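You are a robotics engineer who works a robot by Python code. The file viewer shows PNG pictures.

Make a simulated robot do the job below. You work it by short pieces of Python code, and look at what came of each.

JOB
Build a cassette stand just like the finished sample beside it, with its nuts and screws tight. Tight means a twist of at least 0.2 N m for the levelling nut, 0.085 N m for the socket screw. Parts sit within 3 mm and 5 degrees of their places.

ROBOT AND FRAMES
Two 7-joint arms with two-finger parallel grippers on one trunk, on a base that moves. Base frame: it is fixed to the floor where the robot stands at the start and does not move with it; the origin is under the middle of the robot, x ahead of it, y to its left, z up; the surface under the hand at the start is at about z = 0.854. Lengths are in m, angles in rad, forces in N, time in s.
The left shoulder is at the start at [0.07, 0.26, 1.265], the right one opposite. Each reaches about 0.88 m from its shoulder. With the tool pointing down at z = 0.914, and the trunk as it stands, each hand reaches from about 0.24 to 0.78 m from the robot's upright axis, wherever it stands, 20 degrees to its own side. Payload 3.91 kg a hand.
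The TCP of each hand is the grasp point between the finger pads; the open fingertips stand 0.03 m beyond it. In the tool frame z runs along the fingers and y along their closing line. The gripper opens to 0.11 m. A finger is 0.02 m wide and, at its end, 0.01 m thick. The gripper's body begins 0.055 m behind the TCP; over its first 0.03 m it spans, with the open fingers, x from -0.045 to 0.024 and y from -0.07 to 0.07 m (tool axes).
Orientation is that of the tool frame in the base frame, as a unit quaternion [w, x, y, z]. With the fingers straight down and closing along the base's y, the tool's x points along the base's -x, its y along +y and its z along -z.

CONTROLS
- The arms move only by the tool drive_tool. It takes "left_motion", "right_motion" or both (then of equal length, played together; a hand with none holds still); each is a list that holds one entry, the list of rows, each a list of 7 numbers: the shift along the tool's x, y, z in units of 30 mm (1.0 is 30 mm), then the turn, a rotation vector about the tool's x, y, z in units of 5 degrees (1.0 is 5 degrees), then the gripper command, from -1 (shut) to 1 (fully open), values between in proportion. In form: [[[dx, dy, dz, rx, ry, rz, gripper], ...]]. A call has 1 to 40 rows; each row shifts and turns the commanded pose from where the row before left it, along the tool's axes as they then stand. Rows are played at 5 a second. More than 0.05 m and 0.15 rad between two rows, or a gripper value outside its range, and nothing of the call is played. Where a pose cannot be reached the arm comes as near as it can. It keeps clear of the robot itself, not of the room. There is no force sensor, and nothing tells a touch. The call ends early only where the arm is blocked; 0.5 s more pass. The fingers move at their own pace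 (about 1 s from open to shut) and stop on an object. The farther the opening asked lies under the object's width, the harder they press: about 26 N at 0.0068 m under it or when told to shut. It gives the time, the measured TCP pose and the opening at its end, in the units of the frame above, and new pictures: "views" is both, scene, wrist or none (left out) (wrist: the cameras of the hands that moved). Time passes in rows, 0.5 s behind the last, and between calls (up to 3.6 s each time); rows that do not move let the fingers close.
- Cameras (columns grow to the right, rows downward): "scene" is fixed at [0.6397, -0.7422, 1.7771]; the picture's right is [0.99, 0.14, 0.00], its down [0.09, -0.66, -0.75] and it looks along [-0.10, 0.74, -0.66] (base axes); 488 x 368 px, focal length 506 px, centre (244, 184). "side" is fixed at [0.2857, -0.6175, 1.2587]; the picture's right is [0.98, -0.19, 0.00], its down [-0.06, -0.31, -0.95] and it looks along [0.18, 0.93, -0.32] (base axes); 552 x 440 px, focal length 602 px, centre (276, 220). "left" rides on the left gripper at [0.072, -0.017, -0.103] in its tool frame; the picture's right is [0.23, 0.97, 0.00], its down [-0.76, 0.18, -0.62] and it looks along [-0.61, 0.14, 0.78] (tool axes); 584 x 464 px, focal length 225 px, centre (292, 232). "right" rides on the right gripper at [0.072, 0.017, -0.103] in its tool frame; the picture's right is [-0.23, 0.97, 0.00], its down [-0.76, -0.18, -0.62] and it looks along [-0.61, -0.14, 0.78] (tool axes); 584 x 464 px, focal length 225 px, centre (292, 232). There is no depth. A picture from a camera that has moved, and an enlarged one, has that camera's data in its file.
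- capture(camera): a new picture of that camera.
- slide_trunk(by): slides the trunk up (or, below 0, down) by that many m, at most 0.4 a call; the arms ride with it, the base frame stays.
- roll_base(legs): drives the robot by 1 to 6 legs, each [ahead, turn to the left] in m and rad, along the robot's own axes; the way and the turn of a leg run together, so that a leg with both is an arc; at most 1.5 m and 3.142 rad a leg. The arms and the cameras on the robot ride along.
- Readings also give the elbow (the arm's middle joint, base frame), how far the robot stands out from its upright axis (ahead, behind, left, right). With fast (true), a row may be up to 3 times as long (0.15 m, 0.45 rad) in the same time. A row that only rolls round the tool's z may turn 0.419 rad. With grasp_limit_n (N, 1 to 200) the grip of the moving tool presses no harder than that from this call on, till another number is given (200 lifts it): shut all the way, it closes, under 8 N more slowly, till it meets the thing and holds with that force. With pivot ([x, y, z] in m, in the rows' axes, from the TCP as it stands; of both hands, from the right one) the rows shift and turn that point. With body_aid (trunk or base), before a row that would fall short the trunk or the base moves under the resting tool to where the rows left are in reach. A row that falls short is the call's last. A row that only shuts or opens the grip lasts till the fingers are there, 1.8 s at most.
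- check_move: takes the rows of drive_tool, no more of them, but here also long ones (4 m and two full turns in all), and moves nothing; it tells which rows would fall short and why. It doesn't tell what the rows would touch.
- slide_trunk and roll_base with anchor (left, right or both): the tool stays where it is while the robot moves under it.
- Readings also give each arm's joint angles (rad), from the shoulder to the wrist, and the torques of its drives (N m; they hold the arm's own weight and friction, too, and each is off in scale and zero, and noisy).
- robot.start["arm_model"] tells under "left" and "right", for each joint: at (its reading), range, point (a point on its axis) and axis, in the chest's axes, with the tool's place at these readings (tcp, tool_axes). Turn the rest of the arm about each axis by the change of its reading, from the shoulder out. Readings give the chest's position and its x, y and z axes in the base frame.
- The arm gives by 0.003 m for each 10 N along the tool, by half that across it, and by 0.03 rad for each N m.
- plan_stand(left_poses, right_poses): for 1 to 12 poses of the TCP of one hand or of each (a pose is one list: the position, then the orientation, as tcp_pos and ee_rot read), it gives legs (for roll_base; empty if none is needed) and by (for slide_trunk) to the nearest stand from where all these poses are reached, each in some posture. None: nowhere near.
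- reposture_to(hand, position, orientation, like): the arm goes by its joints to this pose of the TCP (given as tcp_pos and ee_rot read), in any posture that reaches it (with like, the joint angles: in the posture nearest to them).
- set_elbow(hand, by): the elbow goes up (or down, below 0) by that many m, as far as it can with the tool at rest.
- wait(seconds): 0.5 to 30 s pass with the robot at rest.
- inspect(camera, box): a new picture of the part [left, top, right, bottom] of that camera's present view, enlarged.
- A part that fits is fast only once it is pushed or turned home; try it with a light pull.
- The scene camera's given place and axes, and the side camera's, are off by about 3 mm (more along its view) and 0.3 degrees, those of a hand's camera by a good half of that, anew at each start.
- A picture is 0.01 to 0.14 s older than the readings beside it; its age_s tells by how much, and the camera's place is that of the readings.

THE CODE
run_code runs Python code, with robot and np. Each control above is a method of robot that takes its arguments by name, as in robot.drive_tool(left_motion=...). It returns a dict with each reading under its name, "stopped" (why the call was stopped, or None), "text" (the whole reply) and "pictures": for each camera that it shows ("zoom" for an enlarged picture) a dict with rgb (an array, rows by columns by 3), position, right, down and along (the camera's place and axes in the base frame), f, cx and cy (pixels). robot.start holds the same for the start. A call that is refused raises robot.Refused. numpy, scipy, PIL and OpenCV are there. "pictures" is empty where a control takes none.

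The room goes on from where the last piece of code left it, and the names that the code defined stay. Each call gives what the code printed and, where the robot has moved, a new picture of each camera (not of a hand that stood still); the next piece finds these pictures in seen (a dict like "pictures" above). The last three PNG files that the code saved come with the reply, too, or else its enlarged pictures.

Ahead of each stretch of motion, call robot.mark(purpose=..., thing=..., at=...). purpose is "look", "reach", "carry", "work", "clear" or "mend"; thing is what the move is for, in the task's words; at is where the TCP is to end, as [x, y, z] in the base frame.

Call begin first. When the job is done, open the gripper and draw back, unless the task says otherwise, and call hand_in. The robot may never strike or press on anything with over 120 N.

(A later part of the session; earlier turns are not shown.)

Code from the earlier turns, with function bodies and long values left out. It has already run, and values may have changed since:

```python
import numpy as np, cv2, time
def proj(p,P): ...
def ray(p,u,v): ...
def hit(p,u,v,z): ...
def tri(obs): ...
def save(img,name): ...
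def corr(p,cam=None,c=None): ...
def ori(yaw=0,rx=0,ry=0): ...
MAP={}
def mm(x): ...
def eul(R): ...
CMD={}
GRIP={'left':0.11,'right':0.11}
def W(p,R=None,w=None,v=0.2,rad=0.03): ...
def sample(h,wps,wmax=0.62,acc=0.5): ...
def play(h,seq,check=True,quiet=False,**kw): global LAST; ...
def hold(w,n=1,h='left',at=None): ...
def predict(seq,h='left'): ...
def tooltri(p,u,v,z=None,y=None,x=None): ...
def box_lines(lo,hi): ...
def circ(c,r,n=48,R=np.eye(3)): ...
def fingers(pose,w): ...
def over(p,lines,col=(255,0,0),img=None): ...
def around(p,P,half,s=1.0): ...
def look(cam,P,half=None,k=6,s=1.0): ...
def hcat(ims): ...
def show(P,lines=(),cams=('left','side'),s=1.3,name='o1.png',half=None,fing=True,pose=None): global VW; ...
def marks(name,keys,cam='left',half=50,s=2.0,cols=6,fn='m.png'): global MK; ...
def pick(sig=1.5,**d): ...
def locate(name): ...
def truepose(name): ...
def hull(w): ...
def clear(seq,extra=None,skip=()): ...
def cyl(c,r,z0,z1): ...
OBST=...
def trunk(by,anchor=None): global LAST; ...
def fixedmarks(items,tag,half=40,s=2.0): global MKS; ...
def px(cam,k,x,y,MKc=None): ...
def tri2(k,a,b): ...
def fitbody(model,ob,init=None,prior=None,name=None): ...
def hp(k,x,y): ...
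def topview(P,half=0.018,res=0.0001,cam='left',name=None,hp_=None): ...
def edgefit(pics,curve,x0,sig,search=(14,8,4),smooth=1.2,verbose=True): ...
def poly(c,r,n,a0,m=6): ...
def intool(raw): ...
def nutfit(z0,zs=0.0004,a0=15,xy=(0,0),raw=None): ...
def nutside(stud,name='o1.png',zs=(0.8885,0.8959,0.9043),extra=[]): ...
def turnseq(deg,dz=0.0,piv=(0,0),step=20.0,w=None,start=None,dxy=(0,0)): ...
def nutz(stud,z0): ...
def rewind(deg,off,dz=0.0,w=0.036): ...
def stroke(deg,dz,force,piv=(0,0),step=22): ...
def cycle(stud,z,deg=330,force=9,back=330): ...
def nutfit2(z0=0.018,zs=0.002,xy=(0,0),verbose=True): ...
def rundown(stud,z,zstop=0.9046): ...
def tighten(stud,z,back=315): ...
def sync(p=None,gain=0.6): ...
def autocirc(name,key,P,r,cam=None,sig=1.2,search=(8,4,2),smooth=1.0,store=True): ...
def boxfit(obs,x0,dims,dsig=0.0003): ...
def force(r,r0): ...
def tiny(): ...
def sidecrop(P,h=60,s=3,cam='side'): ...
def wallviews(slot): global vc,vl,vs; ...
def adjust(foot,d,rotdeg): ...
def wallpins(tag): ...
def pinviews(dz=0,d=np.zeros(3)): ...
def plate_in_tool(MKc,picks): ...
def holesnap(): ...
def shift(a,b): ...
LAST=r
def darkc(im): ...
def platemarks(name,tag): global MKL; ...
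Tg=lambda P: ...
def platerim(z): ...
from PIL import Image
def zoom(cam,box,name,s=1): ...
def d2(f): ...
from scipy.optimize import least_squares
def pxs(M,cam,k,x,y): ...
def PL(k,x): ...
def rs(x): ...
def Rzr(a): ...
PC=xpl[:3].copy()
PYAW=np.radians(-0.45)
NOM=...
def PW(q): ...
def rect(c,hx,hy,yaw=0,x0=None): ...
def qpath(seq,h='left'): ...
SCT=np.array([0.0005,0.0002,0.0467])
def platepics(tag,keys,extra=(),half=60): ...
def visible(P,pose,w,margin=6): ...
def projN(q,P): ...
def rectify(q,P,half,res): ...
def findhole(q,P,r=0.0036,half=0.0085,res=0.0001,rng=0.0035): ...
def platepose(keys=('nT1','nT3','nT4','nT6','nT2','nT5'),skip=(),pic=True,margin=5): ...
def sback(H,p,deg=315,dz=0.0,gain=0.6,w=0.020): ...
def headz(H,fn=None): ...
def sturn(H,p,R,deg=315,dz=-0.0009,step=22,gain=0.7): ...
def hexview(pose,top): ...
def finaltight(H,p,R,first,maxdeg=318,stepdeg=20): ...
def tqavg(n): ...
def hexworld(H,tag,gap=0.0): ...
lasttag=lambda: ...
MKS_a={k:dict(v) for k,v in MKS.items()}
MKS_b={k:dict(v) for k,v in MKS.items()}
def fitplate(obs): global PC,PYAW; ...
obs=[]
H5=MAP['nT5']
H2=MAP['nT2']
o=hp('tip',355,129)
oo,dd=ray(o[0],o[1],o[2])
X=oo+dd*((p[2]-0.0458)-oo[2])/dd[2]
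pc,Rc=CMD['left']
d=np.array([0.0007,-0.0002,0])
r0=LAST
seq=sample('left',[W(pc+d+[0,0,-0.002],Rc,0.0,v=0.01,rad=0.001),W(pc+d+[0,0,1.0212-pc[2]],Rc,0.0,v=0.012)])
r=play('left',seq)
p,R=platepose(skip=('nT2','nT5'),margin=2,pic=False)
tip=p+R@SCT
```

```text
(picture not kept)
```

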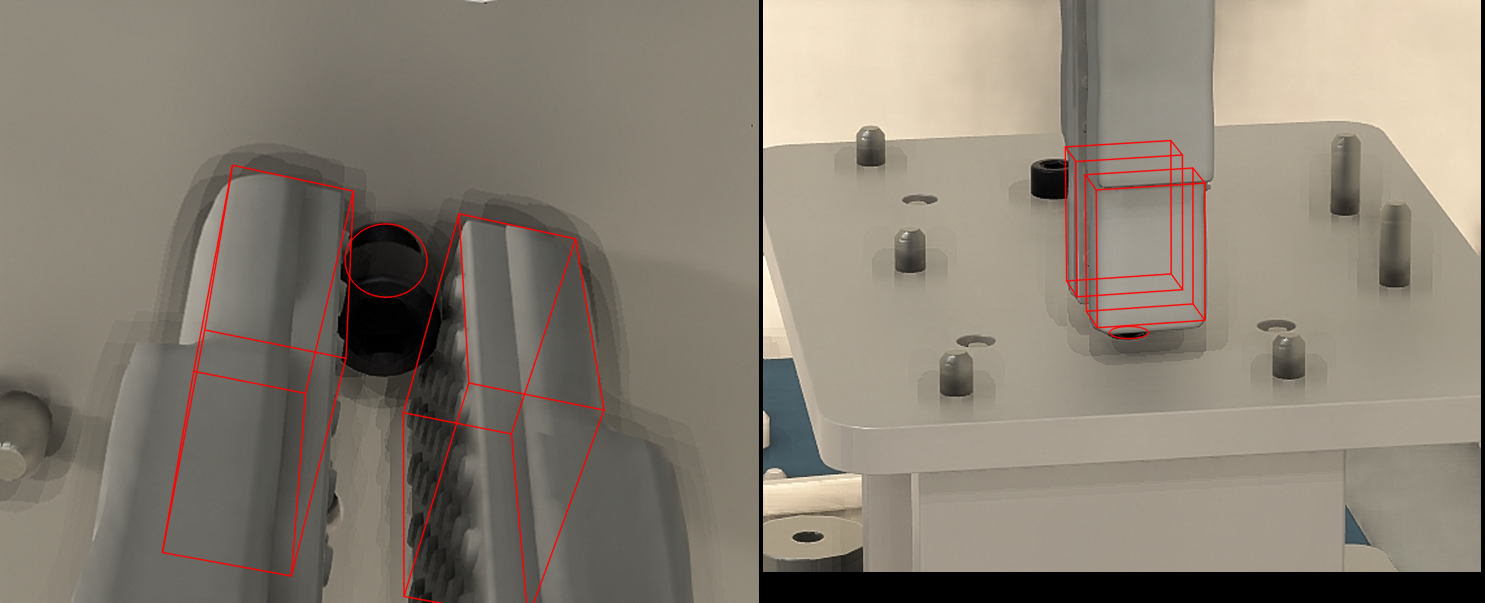

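```python
seq=turnseq(315,dz=-0.0006,piv=(0.0005,0.0001),step=22,dxy=(-0.0005,0))
predict(seq); clear([(p_,R_,0.02) for p_,R_,w_ in seq])
robot.mark(purpose='work',thing='second socket screw',at=[float(H5[0]),float(H5[1]),1.022])
r0=LAST
r=play('left',seq,fast=True); print(force(r,r0))
p,R=platepose(skip=('nT2','nT5'),margin=2,pic=False); print(mm(p))
g,o=headz(H5,'a.png'); print(o)
show(H5+[0,0,0.008],[circ(H5,0.0036)])
```

```text
rows 16 max elbow y 0.390 max ik err 0.0000 end q [ 1.69  1.14 -2.23  2.04 -1.05 -0.19 -2.73] end elbow [0.359 0.382 1.406]
clearance mm: {'top': (np.float64(3.4), 15), 'wallB': (np.float64(5.1), 15), 'npR2': (np.float64(10.4), 5), 'web': (np.float64(14.7), 13), 'npR1': (np.float64(19.3), 9)}
t 374.0 stopped: None | tcp [ 430.4  191.9 1020.8] [46.59  0.19 -0.26] | err [-1.08 -2.29  0.18] [ 0.19 -0.26 -0.41] | w 0.0088
   q [1.686, 1.152, -2.199, 2.063, -1.08, -0.201, -2.714] tq [13.27, -1.32, 5.29, 1.11, 0.21, 0.18, -0.11] elbow [0.3589, 0.3824, 1.4033] trunk 0.029
[ 0.8  0.  -2.9]
L49a res [ 0.5 -0.3 -0.1  0.7] corr [0.76 1.43 0.29] [-0.024  0.02  -0.004]
[ 430.4  193.4 1021.5]
[ 3.8   3.75  3.8  10.  ]
panel x offsets [0, 763]
at 374 s; pictures: scene, left, side, t.png, a.png, o1.png
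```

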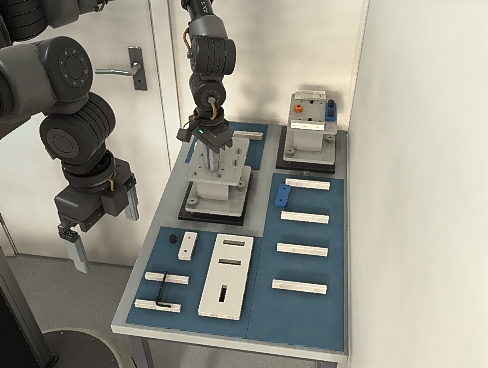

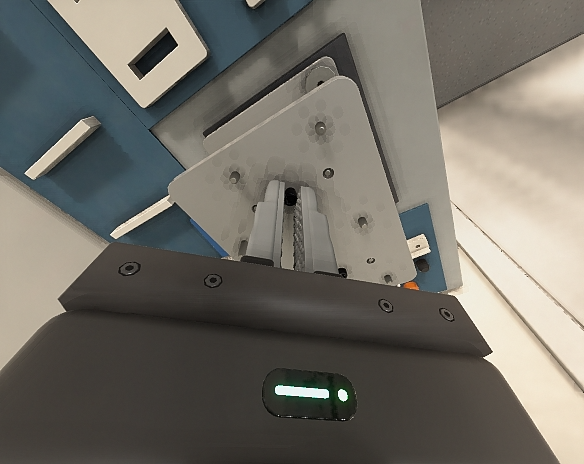

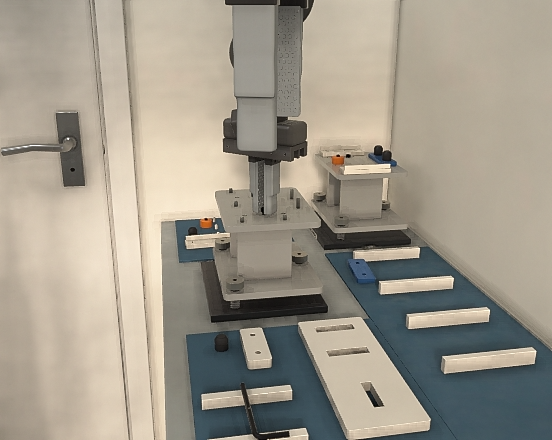

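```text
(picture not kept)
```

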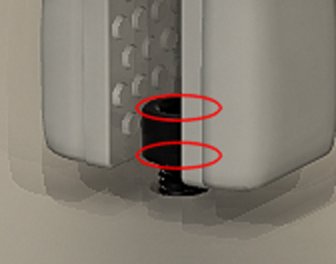

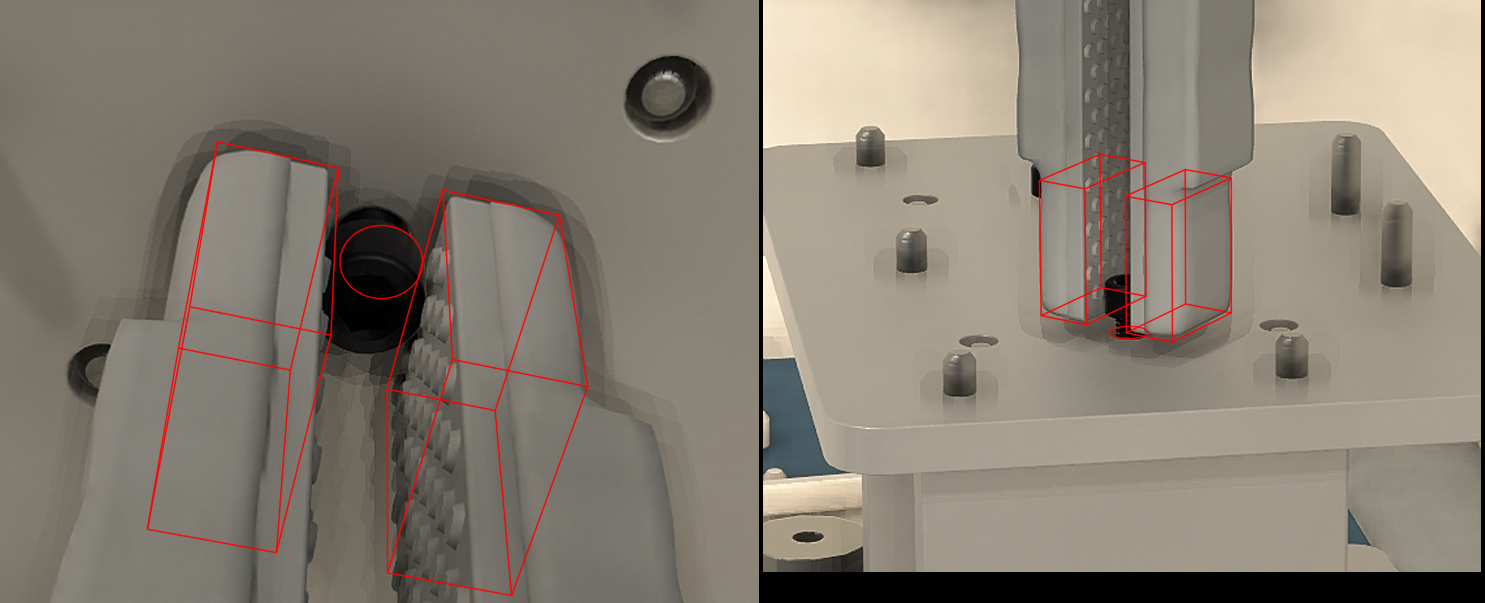

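```python
HS=H5+[0.0003,0.0001,0]; sk=('nT2','nT5')
for i in range(4):
    r=sback(HS,p,dz=0.0 if i==0 else 0.0008,gain=0.5)
    p,R=platepose(skip=sk,margin=2,pic=False); print(mm(p),'off',mm(HS-p),mm(CMD['left'][0]))
    assert np.linalg.norm((HS-p)[:2])<0.0018 and p[2]>1.0188
    r=sturn(HS,p,R)
    g,o=headz(H5,'h%d.png'%i); print('gap',o)
    p,R=platepose(skip=sk,margin=2,pic=False); print(mm(p))
    if o[1]<0.7: break
save(hcat([np.array(Image.open('h%d.png'%j)) for j in range(i+1)]),'a.png')
```

```text
L50a res [-0.2 -0.3  0.3 -0.5  0.   0.7  0.5 -0.1] corr [1.61 0.02 0.81] [ 0.003  0.034 -0.02 ]
[ 430.2  194.  1020.9] off [ -0.6  -1.1 -33.8] [ 431.1  193.9 1020.6]
t 382.3 w 0.009 0.009 F [1.9 3.  2.8] j7 -2.71 tq7 -0.08 elbow [0.3583, 0.3795, 1.4017]
gap [ 2.8   3.05  6.7  10.  ]
L51a res [ 0.6 -1.5 -0.4  1.3] corr [0.06 0.5  1.17] [ 0.007  0.006 -0.026]
[ 430.   192.4 1020.5]
L52a res [ 0.  -0.4  0.1 -0.3  0.1  0.8  0.1  0. ] corr [1.17 0.83 0.54] [-0.011  0.024 -0.014]
[ 429.9  193.6 1019.6] off [ -0.2  -0.7 -32.6] [ 430.7  193.7 1020.5]
t 390.7 w 0.0088 0.0088 F [-0.2  0.5  0. ] j7 -2.719 tq7 -0.06 elbow [0.3565, 0.3873, 1.3991]
gap [ 2.25  2.1  10.   10.  ]
L53a res [-0.2 -0.8  0.4  0.3] corr [ 0.89 -0.91  0.45] [ 0.028  0.01  -0.006]
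[ 429.6  192.8 1020. ]
L54a res [ 0.2  0.1 -0.2 -0.1  0.2  0.4  0.1 -0.5] corr [1.22 0.01 0.24] [0.005 0.021 0.009]
[ 429.1  193.5 1019.9] off [  0.5  -0.6 -32.9] [ 430.7  193.3 1020.4]
t 398.9 w 0.0086 0.0086 F [-1.2  1.8  0.8] j7 -2.714 tq7 -0.08 elbow [0.3583, 0.3829, 1.3993]
gap [ 1.    1.25 10.   10.  ]
L55a res [-0.9 -0.7  1.   0.4] corr [ 0.96 -0.41  0.77] [ 0.02  -0.003  0.009]
[ 429.9  192.3 1019.9]
L56a res [ 0.3  0.8 -0.7  0.7  1.  -0.6 -0.5 -1. ] corr [ 1.12 -0.56 -0.58] [0.011 0.002 0.066]
[ 430.3  192.3 1020.3] off [ -0.7   0.6 -33.2] [ 430.7  192.8 1020.3]
t 407.0 w 0.009 0.0087 F [-0.4  0.4 -0. ] j7 -2.716 tq7 -0.01 elbow [0.3578, 0.3834, 1.4]
gap [ 0.4  -2.15 10.   10.  ]
L57a res [-0.9  0.2  0.6  0.1] corr [-0.26  0.75  0.45] [-0.012 -0.021  0.018]
[ 429.7  193.3 1019.3]
at 407 s; pictures: scene, side, h3.png, t.png, a.png
```

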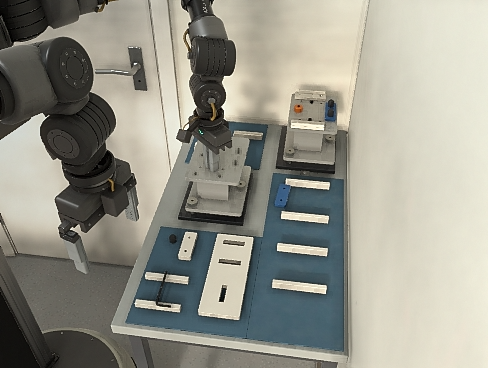

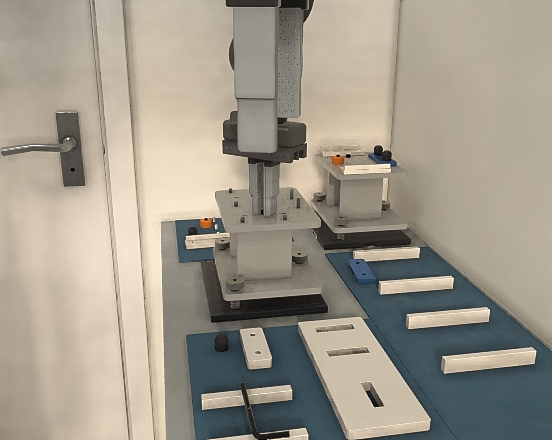

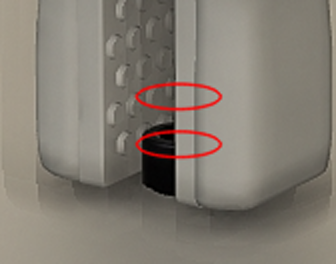

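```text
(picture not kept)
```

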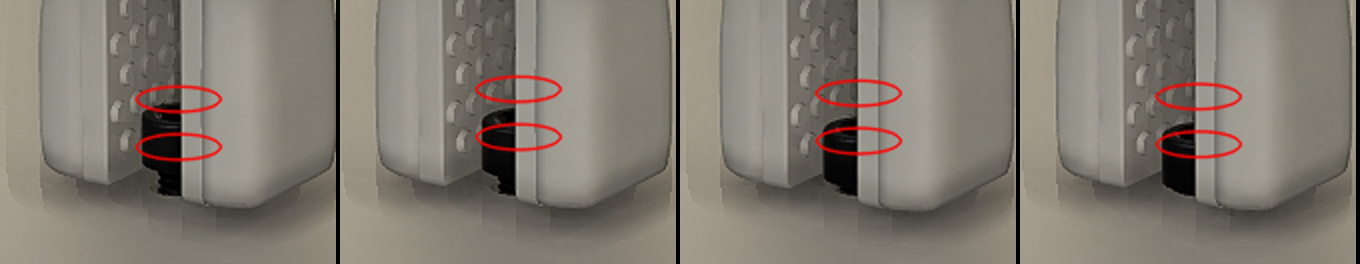

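```python
r=sback(HS,p,dz=0.0002,gain=0.5)
p,R=platepose(skip=sk,margin=2,pic=False); print(mm(p),'off',mm(HS-p),mm(CMD['left'][0]))
assert np.linalg.norm((HS-p)[:2])<0.0018 and p[2]>1.0186
a0,s0,v0=hexworld(HS,lasttag(),0.0004); print(a0,s0)
r=sturn(HS,p,R,deg=270,dz=-0.0005,step=24)
p,R=platepose(skip=sk,margin=2,pic=False); print(mm(p),eul(R))
a1,s1,v1=hexworld(HS,lasttag()); print(a1,s1)
r=play('left',turnseq(48,step=24.5),fast=True,quiet=True); print(r['left_joint torques'][6],r['left_width'],r['left_joint angles'][6])
p,R=platepose(skip=sk,margin=2,pic=False); print(mm(p),eul(R))
a2,s2,v2=hexworld(HS,lasttag()); print(a2,s2,headz(H5)[1])
save(np.hstack([v0,v1,v2]),'a.png')
```

```text
L58a res [ 0.3  0.6 -0.7  0.1  0.9 -0.1 -0.3 -0.8] corr [ 1.14 -0.39  0.2 ] [0.013 0.002 0.044]
[ 429.1  193.2 1018.8] off [  0.5  -0.3 -31.7] [ 430.5  193.4 1019.6]
1.5 4.1
t 414.6 w 0.0088 0.0082 F [-2.8  0.1  1. ] j7 -1.923 tq7 -0.14 elbow [0.3578, 0.3807, 1.3964]
L59a res [-0.3  0.3] corr [-0.99  0.88 -0.02] [-0.015 -0.017 -0.006]
[ 430.1  191.6 1018.6] [91.82  0.09  0.14]
3.0 4.0
-0.12 0.0088 -2.766
L60a res [ 0.3 -0.6 -0.1  0.8] corr [0.54 1.02 0.53] [-0.012  0.012 -0.008]
[ 430.   192.9 1018.4] [43.84  0.39  0.18]
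57.0 4.0 [-0.3 10.  10.  10. ]
at 416 s; pictures: scene, side, t.png, a.png
```

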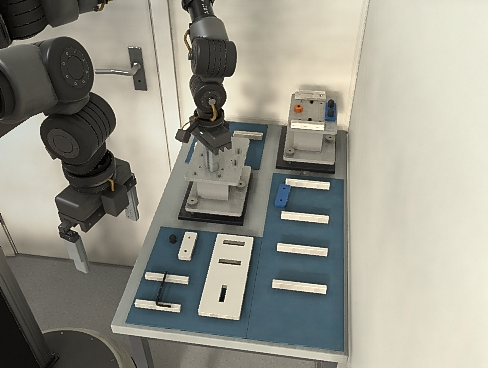

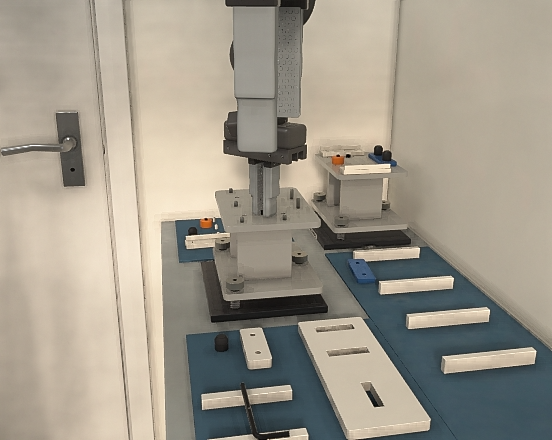

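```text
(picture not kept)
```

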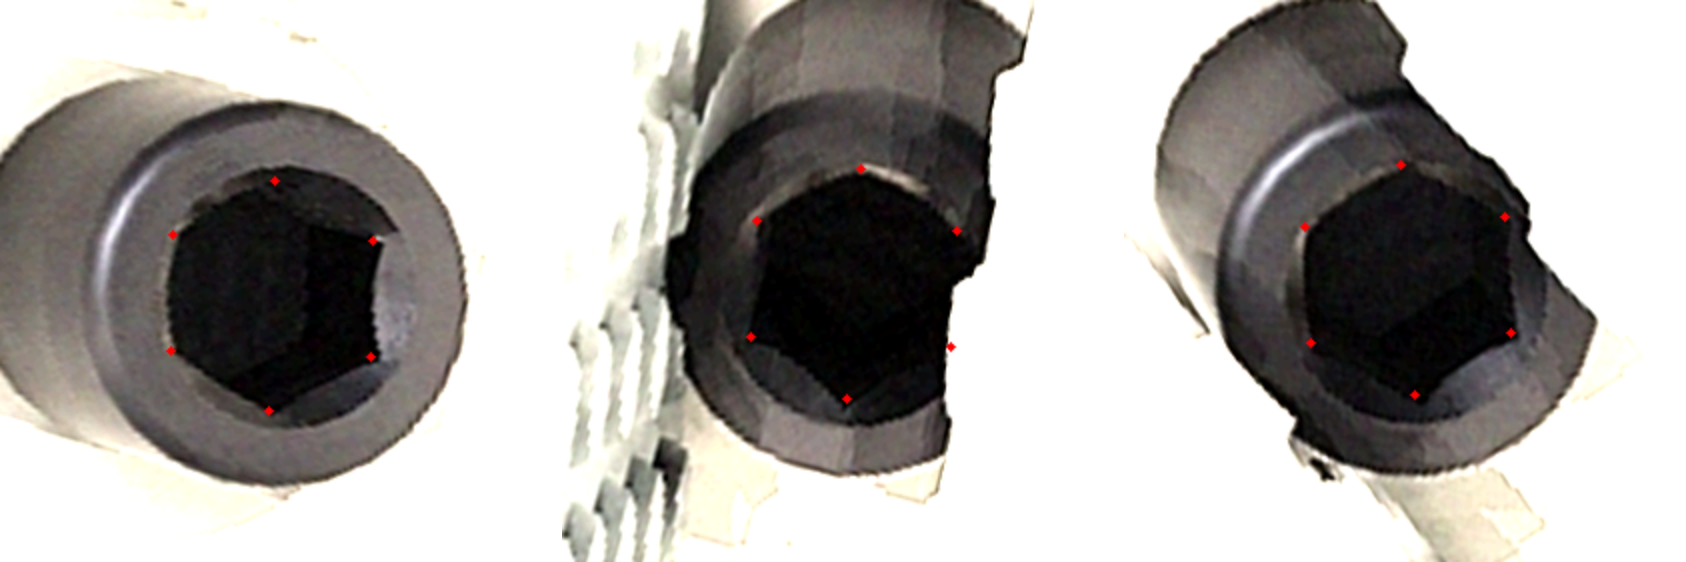

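```python
def obox(c,Rm,lo,hi): 
    return [np.asarray(L)@Rm.T+c for L in box_lines(np.array(lo)/1000,np.array(hi)/1000)]
RAIL=dict(yi=-10.0,yo=16.0,h=9.0,li=8.0,lh=17.0,hx=45.0,lx=43.5)
def rail_lines(c,Rm,G=RAIL):
    # origin: midway between the holes on the top of the base; +y toward the lip
    return obox(c,Rm,(-G['hx'],G['yi'],-G['h']),(G['hx'],G['yo'],0))+obox(c,Rm,(-G['lx'],G['li'],0),(G['lx'],G['yo'],G['lh']-G['h']))+[circ(c+Rm@[s*0.03,0,0],0.0036,R=Rm) for s in(1,-1)]
cS=(MAP['sRailL1']+MAP['sRailL2'])/2; dv=MAP['sRailL2']-MAP['sRailL1']; yS=np.arctan2(dv[1],dv[0]); print(mm(cS),np.degrees(yS))
cS2=cS+Rzr(yS)@[0,-0.1484,0]
L=rail_lines(cS,Rzr(yS))+rail_lines(cS2,Rzr(yS+np.pi))
save(over(corr(look('scene',(cS+cS2)/2,half=(26,26),s=3)),L),'a.png')
save(over(corr(look('side',(cS+cS2)/2,half=(44,22),s=2.5)),L),'b.png')
cN=(MAP['railN1']+MAP['railN2'])/2; dv=MAP['railN2']-MAP['railN1']; yN=np.arctan2(dv[1],dv[0])
cF=(MAP['railF1']+MAP['railF2'])/2; dv=MAP['railF2']-MAP['railF1']; yF=np.arctan2(dv[1],dv[0]); print(mm(cN),np.degrees(yN),mm(cF),np.degrees(yF))
L=rail_lines(cN,Rzr(yN))+rail_lines(cF,Rzr(yF+np.pi))+[circ(MAP['capL'],0.006),circ(MAP['orange'],0.003)]
save(hcat([over(corr(look('side',cN+[-0.01,0.03,0],half=(30,24),s=1.8)),L),over(corr(look('scene',cF,half=(26,24),s=1.8)),L)]),'c.png')
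```

```text
[656.3 551.8 996.1] -0.26978695268217573
[369.7 437.6 860.4] 3.572092204786861 [476.2 520.3 860.4] -0.3594045487919977
at 416 s; pictures: a.png, b.png, c.png
```

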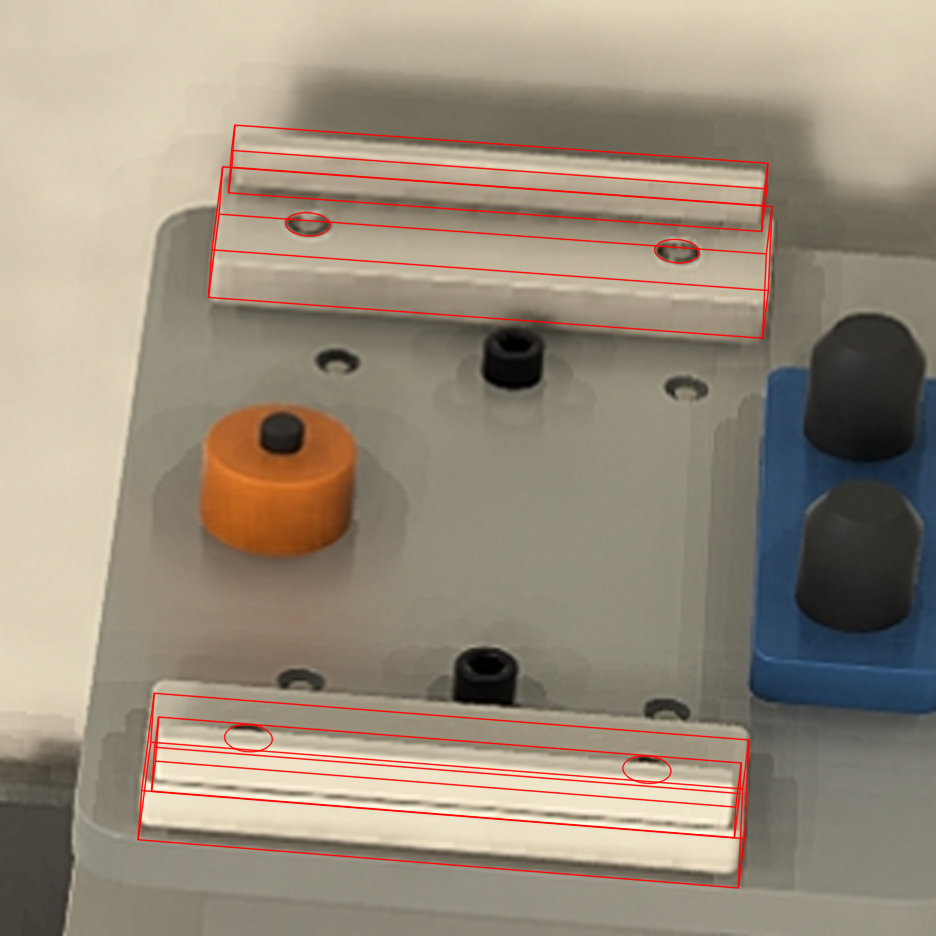

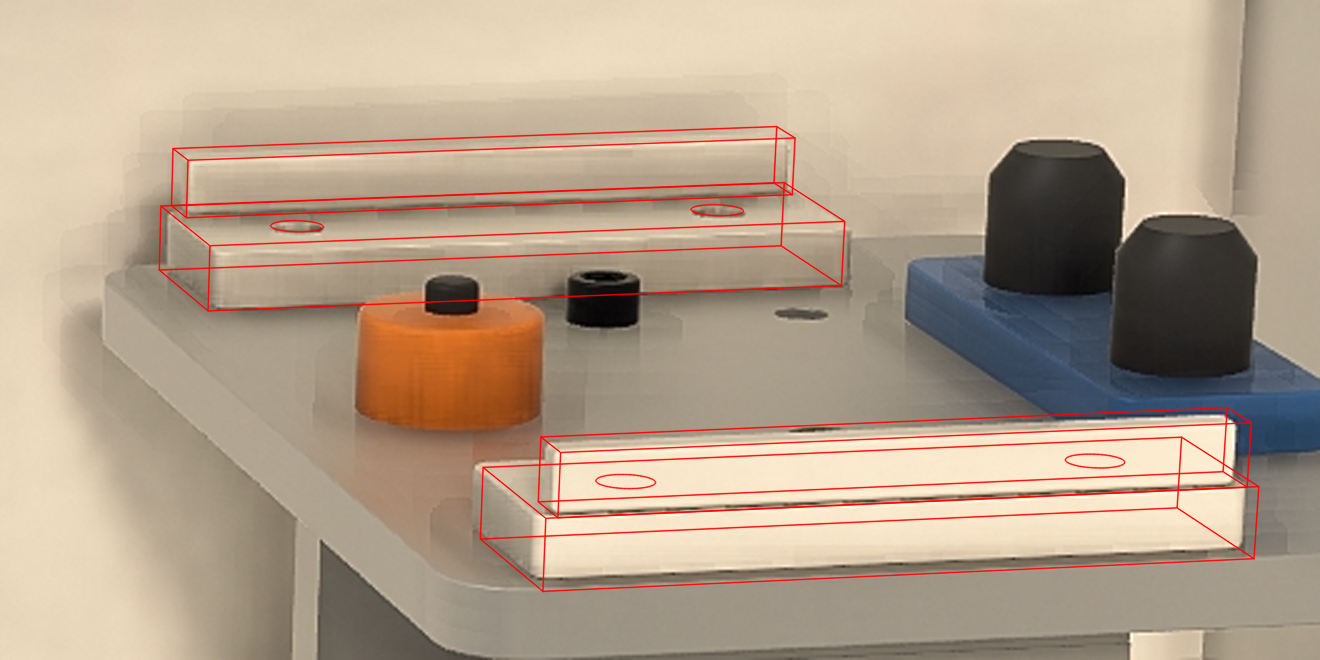

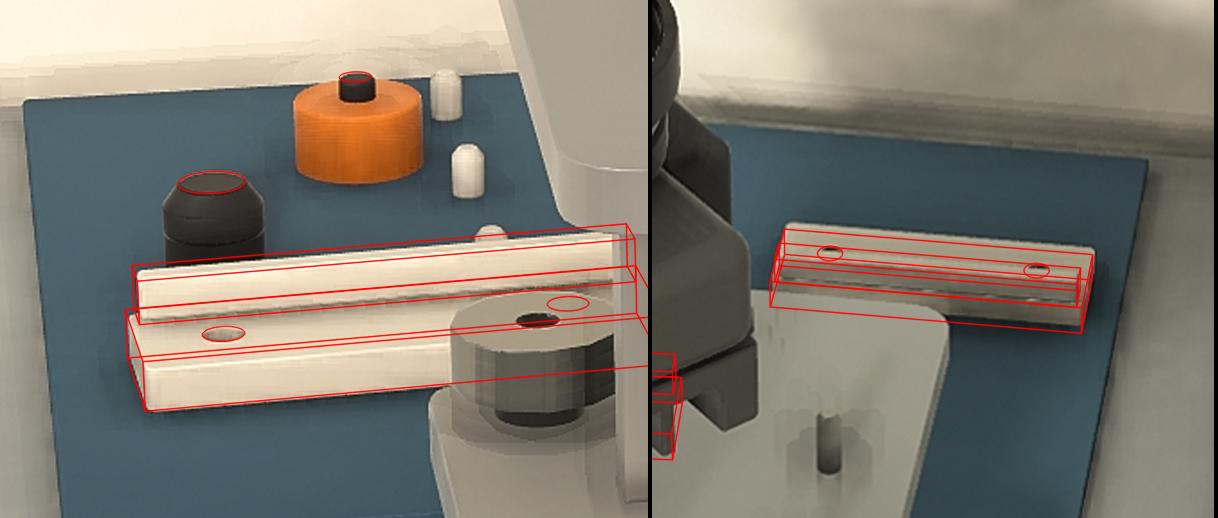

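```python
RAIL.update(yi=-12.0,yo=12.5,li=7.0)
OBST['scrT5']=((H5-[.005,.005,0]).tolist(),(H5+[.005,.005,0.006]).tolist())
for k in ('scr1','scr2'): OBST.pop(k,None)
G=cN+Rzr(yN)@[-0.017,0,0]; yg=np.degrees(yN)-180; print(mm(G),yg)
pc,Rc=CMD['left']; y0=eul(Rc)[0]-360
g0=GRIP['left']; GRIP['left']=0.022
seq=sample('left',[W(pc+[0,0,0.03],ori(y0+8),0.024,v=0.15,rad=0.015),W([0.395,0.31,1.052],ori(y0+70),0.034,v=0.22,rad=0.03),W([G[0],G[1]-0.005,1.03],ori(yg-18),0.042,v=0.22,rad=0.05),W([G[0],G[1],0.96],ori(yg),0.042,v=0.15,rad=0.02),W([G[0],G[1],0.917],ori(yg),0.042,v=0.12,rad=0.005),W([G[0],G[1],0.907],ori(yg),0.042,v=0.025)],wmax=1.2)
GRIP['left']=g0
predict(seq); clear(seq)
for (p_,R_,w_),(q,e) in zip(seq,qpath(seq)): print(mm(p_),np.round(eul(R_),1),round(w_,3),q.round(2),round(e,4))
```

```text
[352.7 436.5 860.4] -176.42790779521314
rows 17 max elbow y 0.498 max ik err 0.0000 end q [ 1.54  1.52 -2.57  1.63 -0.54 -0.06 -1.09] end elbow [0.237 0.471 1.375]
clearance mm: {'scrT5': (np.float64(6.3), 0), 'railN': (np.float64(8.9), 16), 'capL': (np.float64(9.4), 16), 'top': (np.float64(11.3), 0), 'npR2': (np.float64(11.6), 0), 'wallB': (np.float64(13.0), 0), 'table': (np.float64(24.8), 16), 'npO': (np.float64(25.2), 2), 'web': (np.float64(25.6), 0), 'npL1': (np.float64(27.6), 6), 'scrT2': (np.float64(28.2), 4), 'pegs': (np.float64(29.6), 16)}
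[ 430.9  192.6 1028.5] [46.5  0.   0. ] 0.023 [ 1.68  1.16 -2.17  2.07 -1.1  -0.19 -2.72] 0.0
[ 428.6  200.2 1048.2] [55.5  0.   0. ] 0.025 [ 1.73  1.2  -2.16  2.1  -1.16 -0.16 -2.56] 0.0
[ 421.2  224.4 1049.9] [68.8  0.   0. ] 0.027 [ 1.75  1.28 -2.16  2.11 -1.18 -0.17 -2.39] 0.0
[ 413.5  249.6 1050.5] [82.1  0.   0. ] 0.029 [ 1.76  1.36 -2.16  2.11 -1.2  -0.17 -2.23] 0.0
[ 405.8  274.9 1051.1] [95.4  0.   0. ] 0.031 [ 1.78  1.44 -2.16  2.1  -1.22 -0.16 -2.08] 0.0
[ 397.9  300.  1051.1] [108.8   0.    0. ] 0.033 [ 1.79  1.51 -2.15  2.08 -1.25 -0.16 -1.94] 0.0
[ 388.3  329.  1048.4] [122.1   0.    0. ] 0.035 [ 1.8   1.6  -2.15  2.05 -1.26 -0.16 -1.82] 0.0
[ 377.4  360.4 1042.9] [135.4   0.    0. ] 0.037 [ 1.81  1.68 -2.14  2.   -1.27 -0.16 -1.71] 0.0
[ 366.5  391.8 1037.2] [148.7   0.    0. ] 0.039 [ 1.81  1.75 -2.14  1.94 -1.27 -0.16 -1.6 ] 0.0
[ 357.2  419.  1027.5] [162.   0.   0.] 0.041 [ 1.81  1.8  -2.15  1.87 -1.25 -0.15 -1.48] 0.0
[ 352.9  432.7 1004.5] [172.   0.   0.] 0.042 [ 1.8   1.8  -2.24  1.81 -1.15 -0.15 -1.38] 0.0
[352.7 435.4 975.6] [179.6   0.    0. ] 0.042 [ 1.8   1.75 -2.38  1.76 -1.01 -0.14 -1.26] 0.0
[352.7 436.4 950. ] [-176.4    0.     0. ] 0.042 [ 1.79  1.69 -2.51  1.71 -0.86 -0.12 -1.18] 0.0
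[352.7 436.5 927. ] [-176.4    0.     0. ] 0.042 [ 1.67  1.6  -2.57  1.67 -0.68 -0.08 -1.14] 0.0
[352.7 436.5 916.1] [-176.4    0.     0. ] 0.042 [ 1.59  1.56 -2.57  1.65 -0.6  -0.07 -1.11] 0.0
[352.7 436.5 911.2] [-176.4    0.     0. ] 0.042 [ 1.56  1.54 -2.57  1.64 -0.57 -0.06 -1.1 ] 0.0
[352.7 436.5 907. ] [-176.4    0.     0. ] 0.042 [ 1.54  1.52 -2.57  1.63 -0.54 -0.06 -1.09] 0.0
at 416 s; pictures: none, as the robot has not moved
```

```python
GRIP['left']=0.022
seq=sample('left',[W(pc+[0,0,0.028],ori(y0+8),0.024,v=0.15,rad=0.015),W([0.388,0.335,1.046],ori(y0+80),0.035,v=0.22,rad=0.03),W([G[0],G[1]-0.003,0.995],ori(yg-15),0.042,v=0.22,rad=0.04),W([G[0],G[1],0.945],ori(yg),0.042,v=0.15,rad=0.02),W([G[0],G[1],0.917],ori(yg),0.042,v=0.12,rad=0.005),W([G[0],G[1],0.907],ori(yg),0.042,v=0.025)],wmax=1.2)
GRIP['left']=g0
predict(seq); clear(seq[1:])
robot.mark(purpose='clear',thing='second socket screw',at=[float(H5[0]),float(H5[1]),1.046])
play('left',hold(0.022,1),quiet=True)
robot.mark(purpose='reach',thing='left guide rail',at=[float(G[0]),float(G[1]),0.8845])
r=play('left',seq,fast=True)
marks('L61m',['railN1','railN2','capL','orange','railF1','railF2','nL','matLn','matLc'],half=60,s=2.0,cols=5)
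show(cN,rail_lines(cN,Rzr(yN)),half=(70,70),s=1.0)
```

```text
rows 16 max elbow y 0.495 max ik err 0.0000 end q [ 1.54  1.52 -2.57  1.63 -0.54 -0.06 -1.09] end elbow [0.237 0.471 1.375]
clearance mm: {'railN': (np.float64(8.9), 14), 'capL': (np.float64(9.4), 14), 'top': (np.float64(15.8), 6), 'npO': (np.float64(22.0), 2), 'npL1': (np.float64(22.9), 5), 'scrT5': (np.float64(23.4), 0), 'scrT2': (np.float64(23.5), 3), 'table': (np.float64(24.8), 14), 'npR2': (np.float64(27.5), 0), 'pegs': (np.float64(29.6), 14)}
t 420.1 stopped: None | tcp [354.1 437.6 905.9] [-176.55   -0.01    0.17] | err [ 1.45  1.06 -1.09] [-0.01  0.17 -0.12] | w 0.0419
   q [1.401, 1.536, -2.407, 1.637, -0.569, -0.061, -1.103] tq [5.15, 3.52, 3.54, 0.14, 0.13, -0.17, -0.05] elbow [0.2324, 0.4734, 1.3726] trunk 0.029
panel x offsets [0, 844]
at 420 s; pictures: scene, left, side, m.png, o1.png
```

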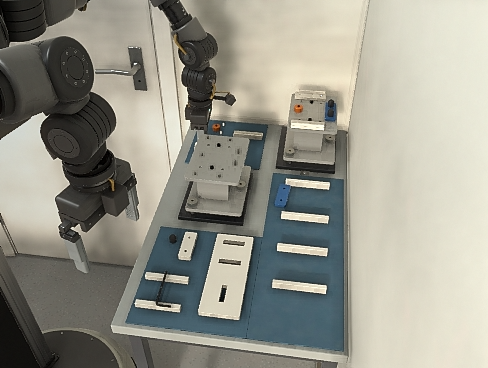

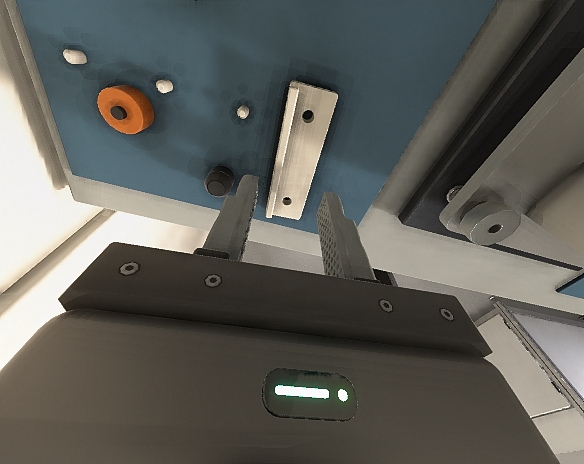

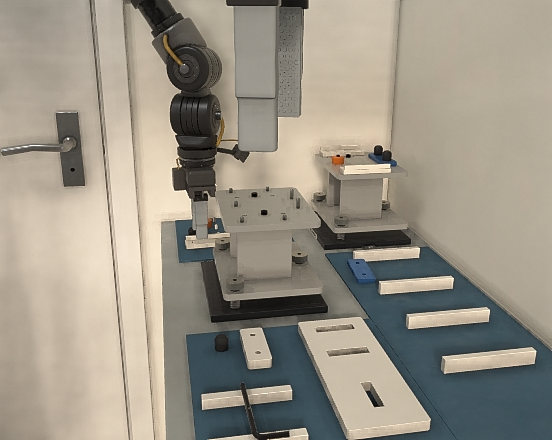

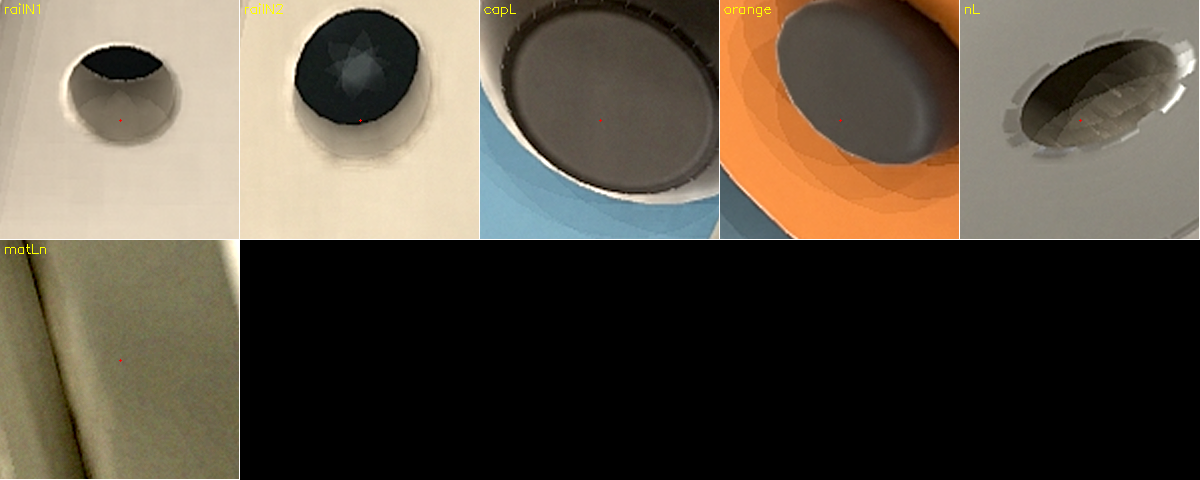

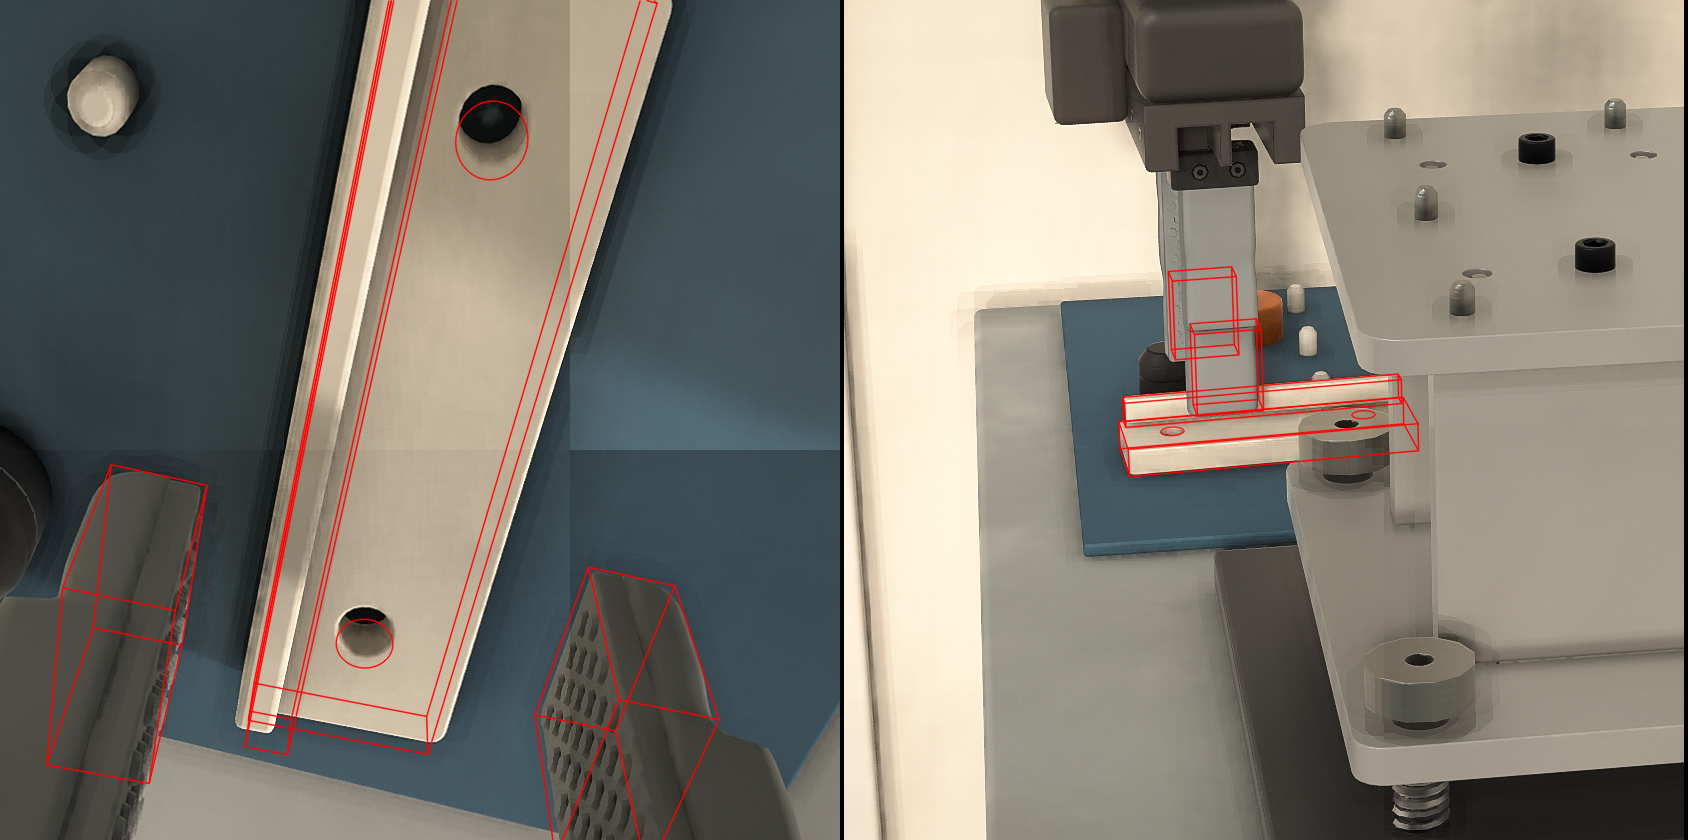

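```python
RAIL.update(yi=-13.0,yo=13.0,li=8.0)
pick(railN1=(121,94),railN2=(362,84),capL=(608,99),orange=(851,83),nL=(1100,94))
p,R=locate('L61m'); print(mm(p),eul(R))
X1=hit(*hp('railN1',121,94),0.8604); X2=hit(*hp('railN2',362,84),0.8604); print(mm(X1),mm(X2),np.linalg.norm(X2-X1))
yN=np.arctan2(*(X2-X1)[[1,0]]); cN=(X1+X2)/2; G=cN+Rzr(yN)@[-0.0175,0,0]; print(np.degrees(yN),mm(G))
pc,Rc=CMD['left']; d=np.array([G[0],G[1],0.8845])-p; print(mm(d))
Rg=ori(np.degrees(yN)-180)
assert np.linalg.norm(d[:2])<0.004
seq=sample('left',[W(pc+[d[0],d[1],-0.012],Rg,0.038,v=0.04,rad=0.003),W(pc+d,Rg,0.036,v=0.02)])
r0=play('left',seq)
r=play('left',hold(0.0,1),grasp_limit_n=200)
print(force(r,r0))
marks('L62m',['railN1','railN2','capL','orange','nL'],half=60,s=2.0,cols=5)
show(cN,rail_lines(cN,Rzr(yN)),half=(70,80),s=0.9)
```

```text
L61m res [ 1.9  0.8  2.2  1.2 -0.7 -1.9 -1.9  1.  -1.2 -0.8] corr [-0.2   1.45  0.32] [ 0.001 -0.079 -0.025]
[352.8 437.6 906.6] [-176.58    0.06    0.19]
[339.7 436.1 860.4] [399.7 439.8 860.4] 0.060077898292531594
3.5470010660789706 [352.3 436.9 860.4]
[ -0.5  -0.7 -22.1]
t 421.8 stopped: None | tcp [352.1 435.6 883.3] [-176.5    -0.27    0.13] | err [-0.06 -0.31 -1.67] [-0.27  0.13 -0.05] | w 0.0358
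   q [1.222, 1.478, -2.318, 1.59, -0.478, -0.045, -1.079] tq [6.66, 7.43, 2.96, -0.14, 0.02, -0.1, -0.07] elbow [0.2491, 0.4664, 1.3608] trunk 0.03
t 422.4 stopped: None | tcp [352.4 435.9 883.1] [-176.5    -0.27    0.1 ] | err [ 0.2  -0.   -1.81] [-0.27  0.1  -0.05] | w 0.027
   q [1.222, 1.478, -2.318, 1.588, -0.476, -0.044, -1.079] tq [6.09, 6.97, 2.73, 0.02, -0.1, -0.14, -0.08] elbow [0.2491, 0.4664, 1.3608] trunk 0.03
[ 0.3 -0.1  2.3]
panel x offsets [0, 760]
at 422 s; pictures: scene, left, side, m.png, o1.png
```

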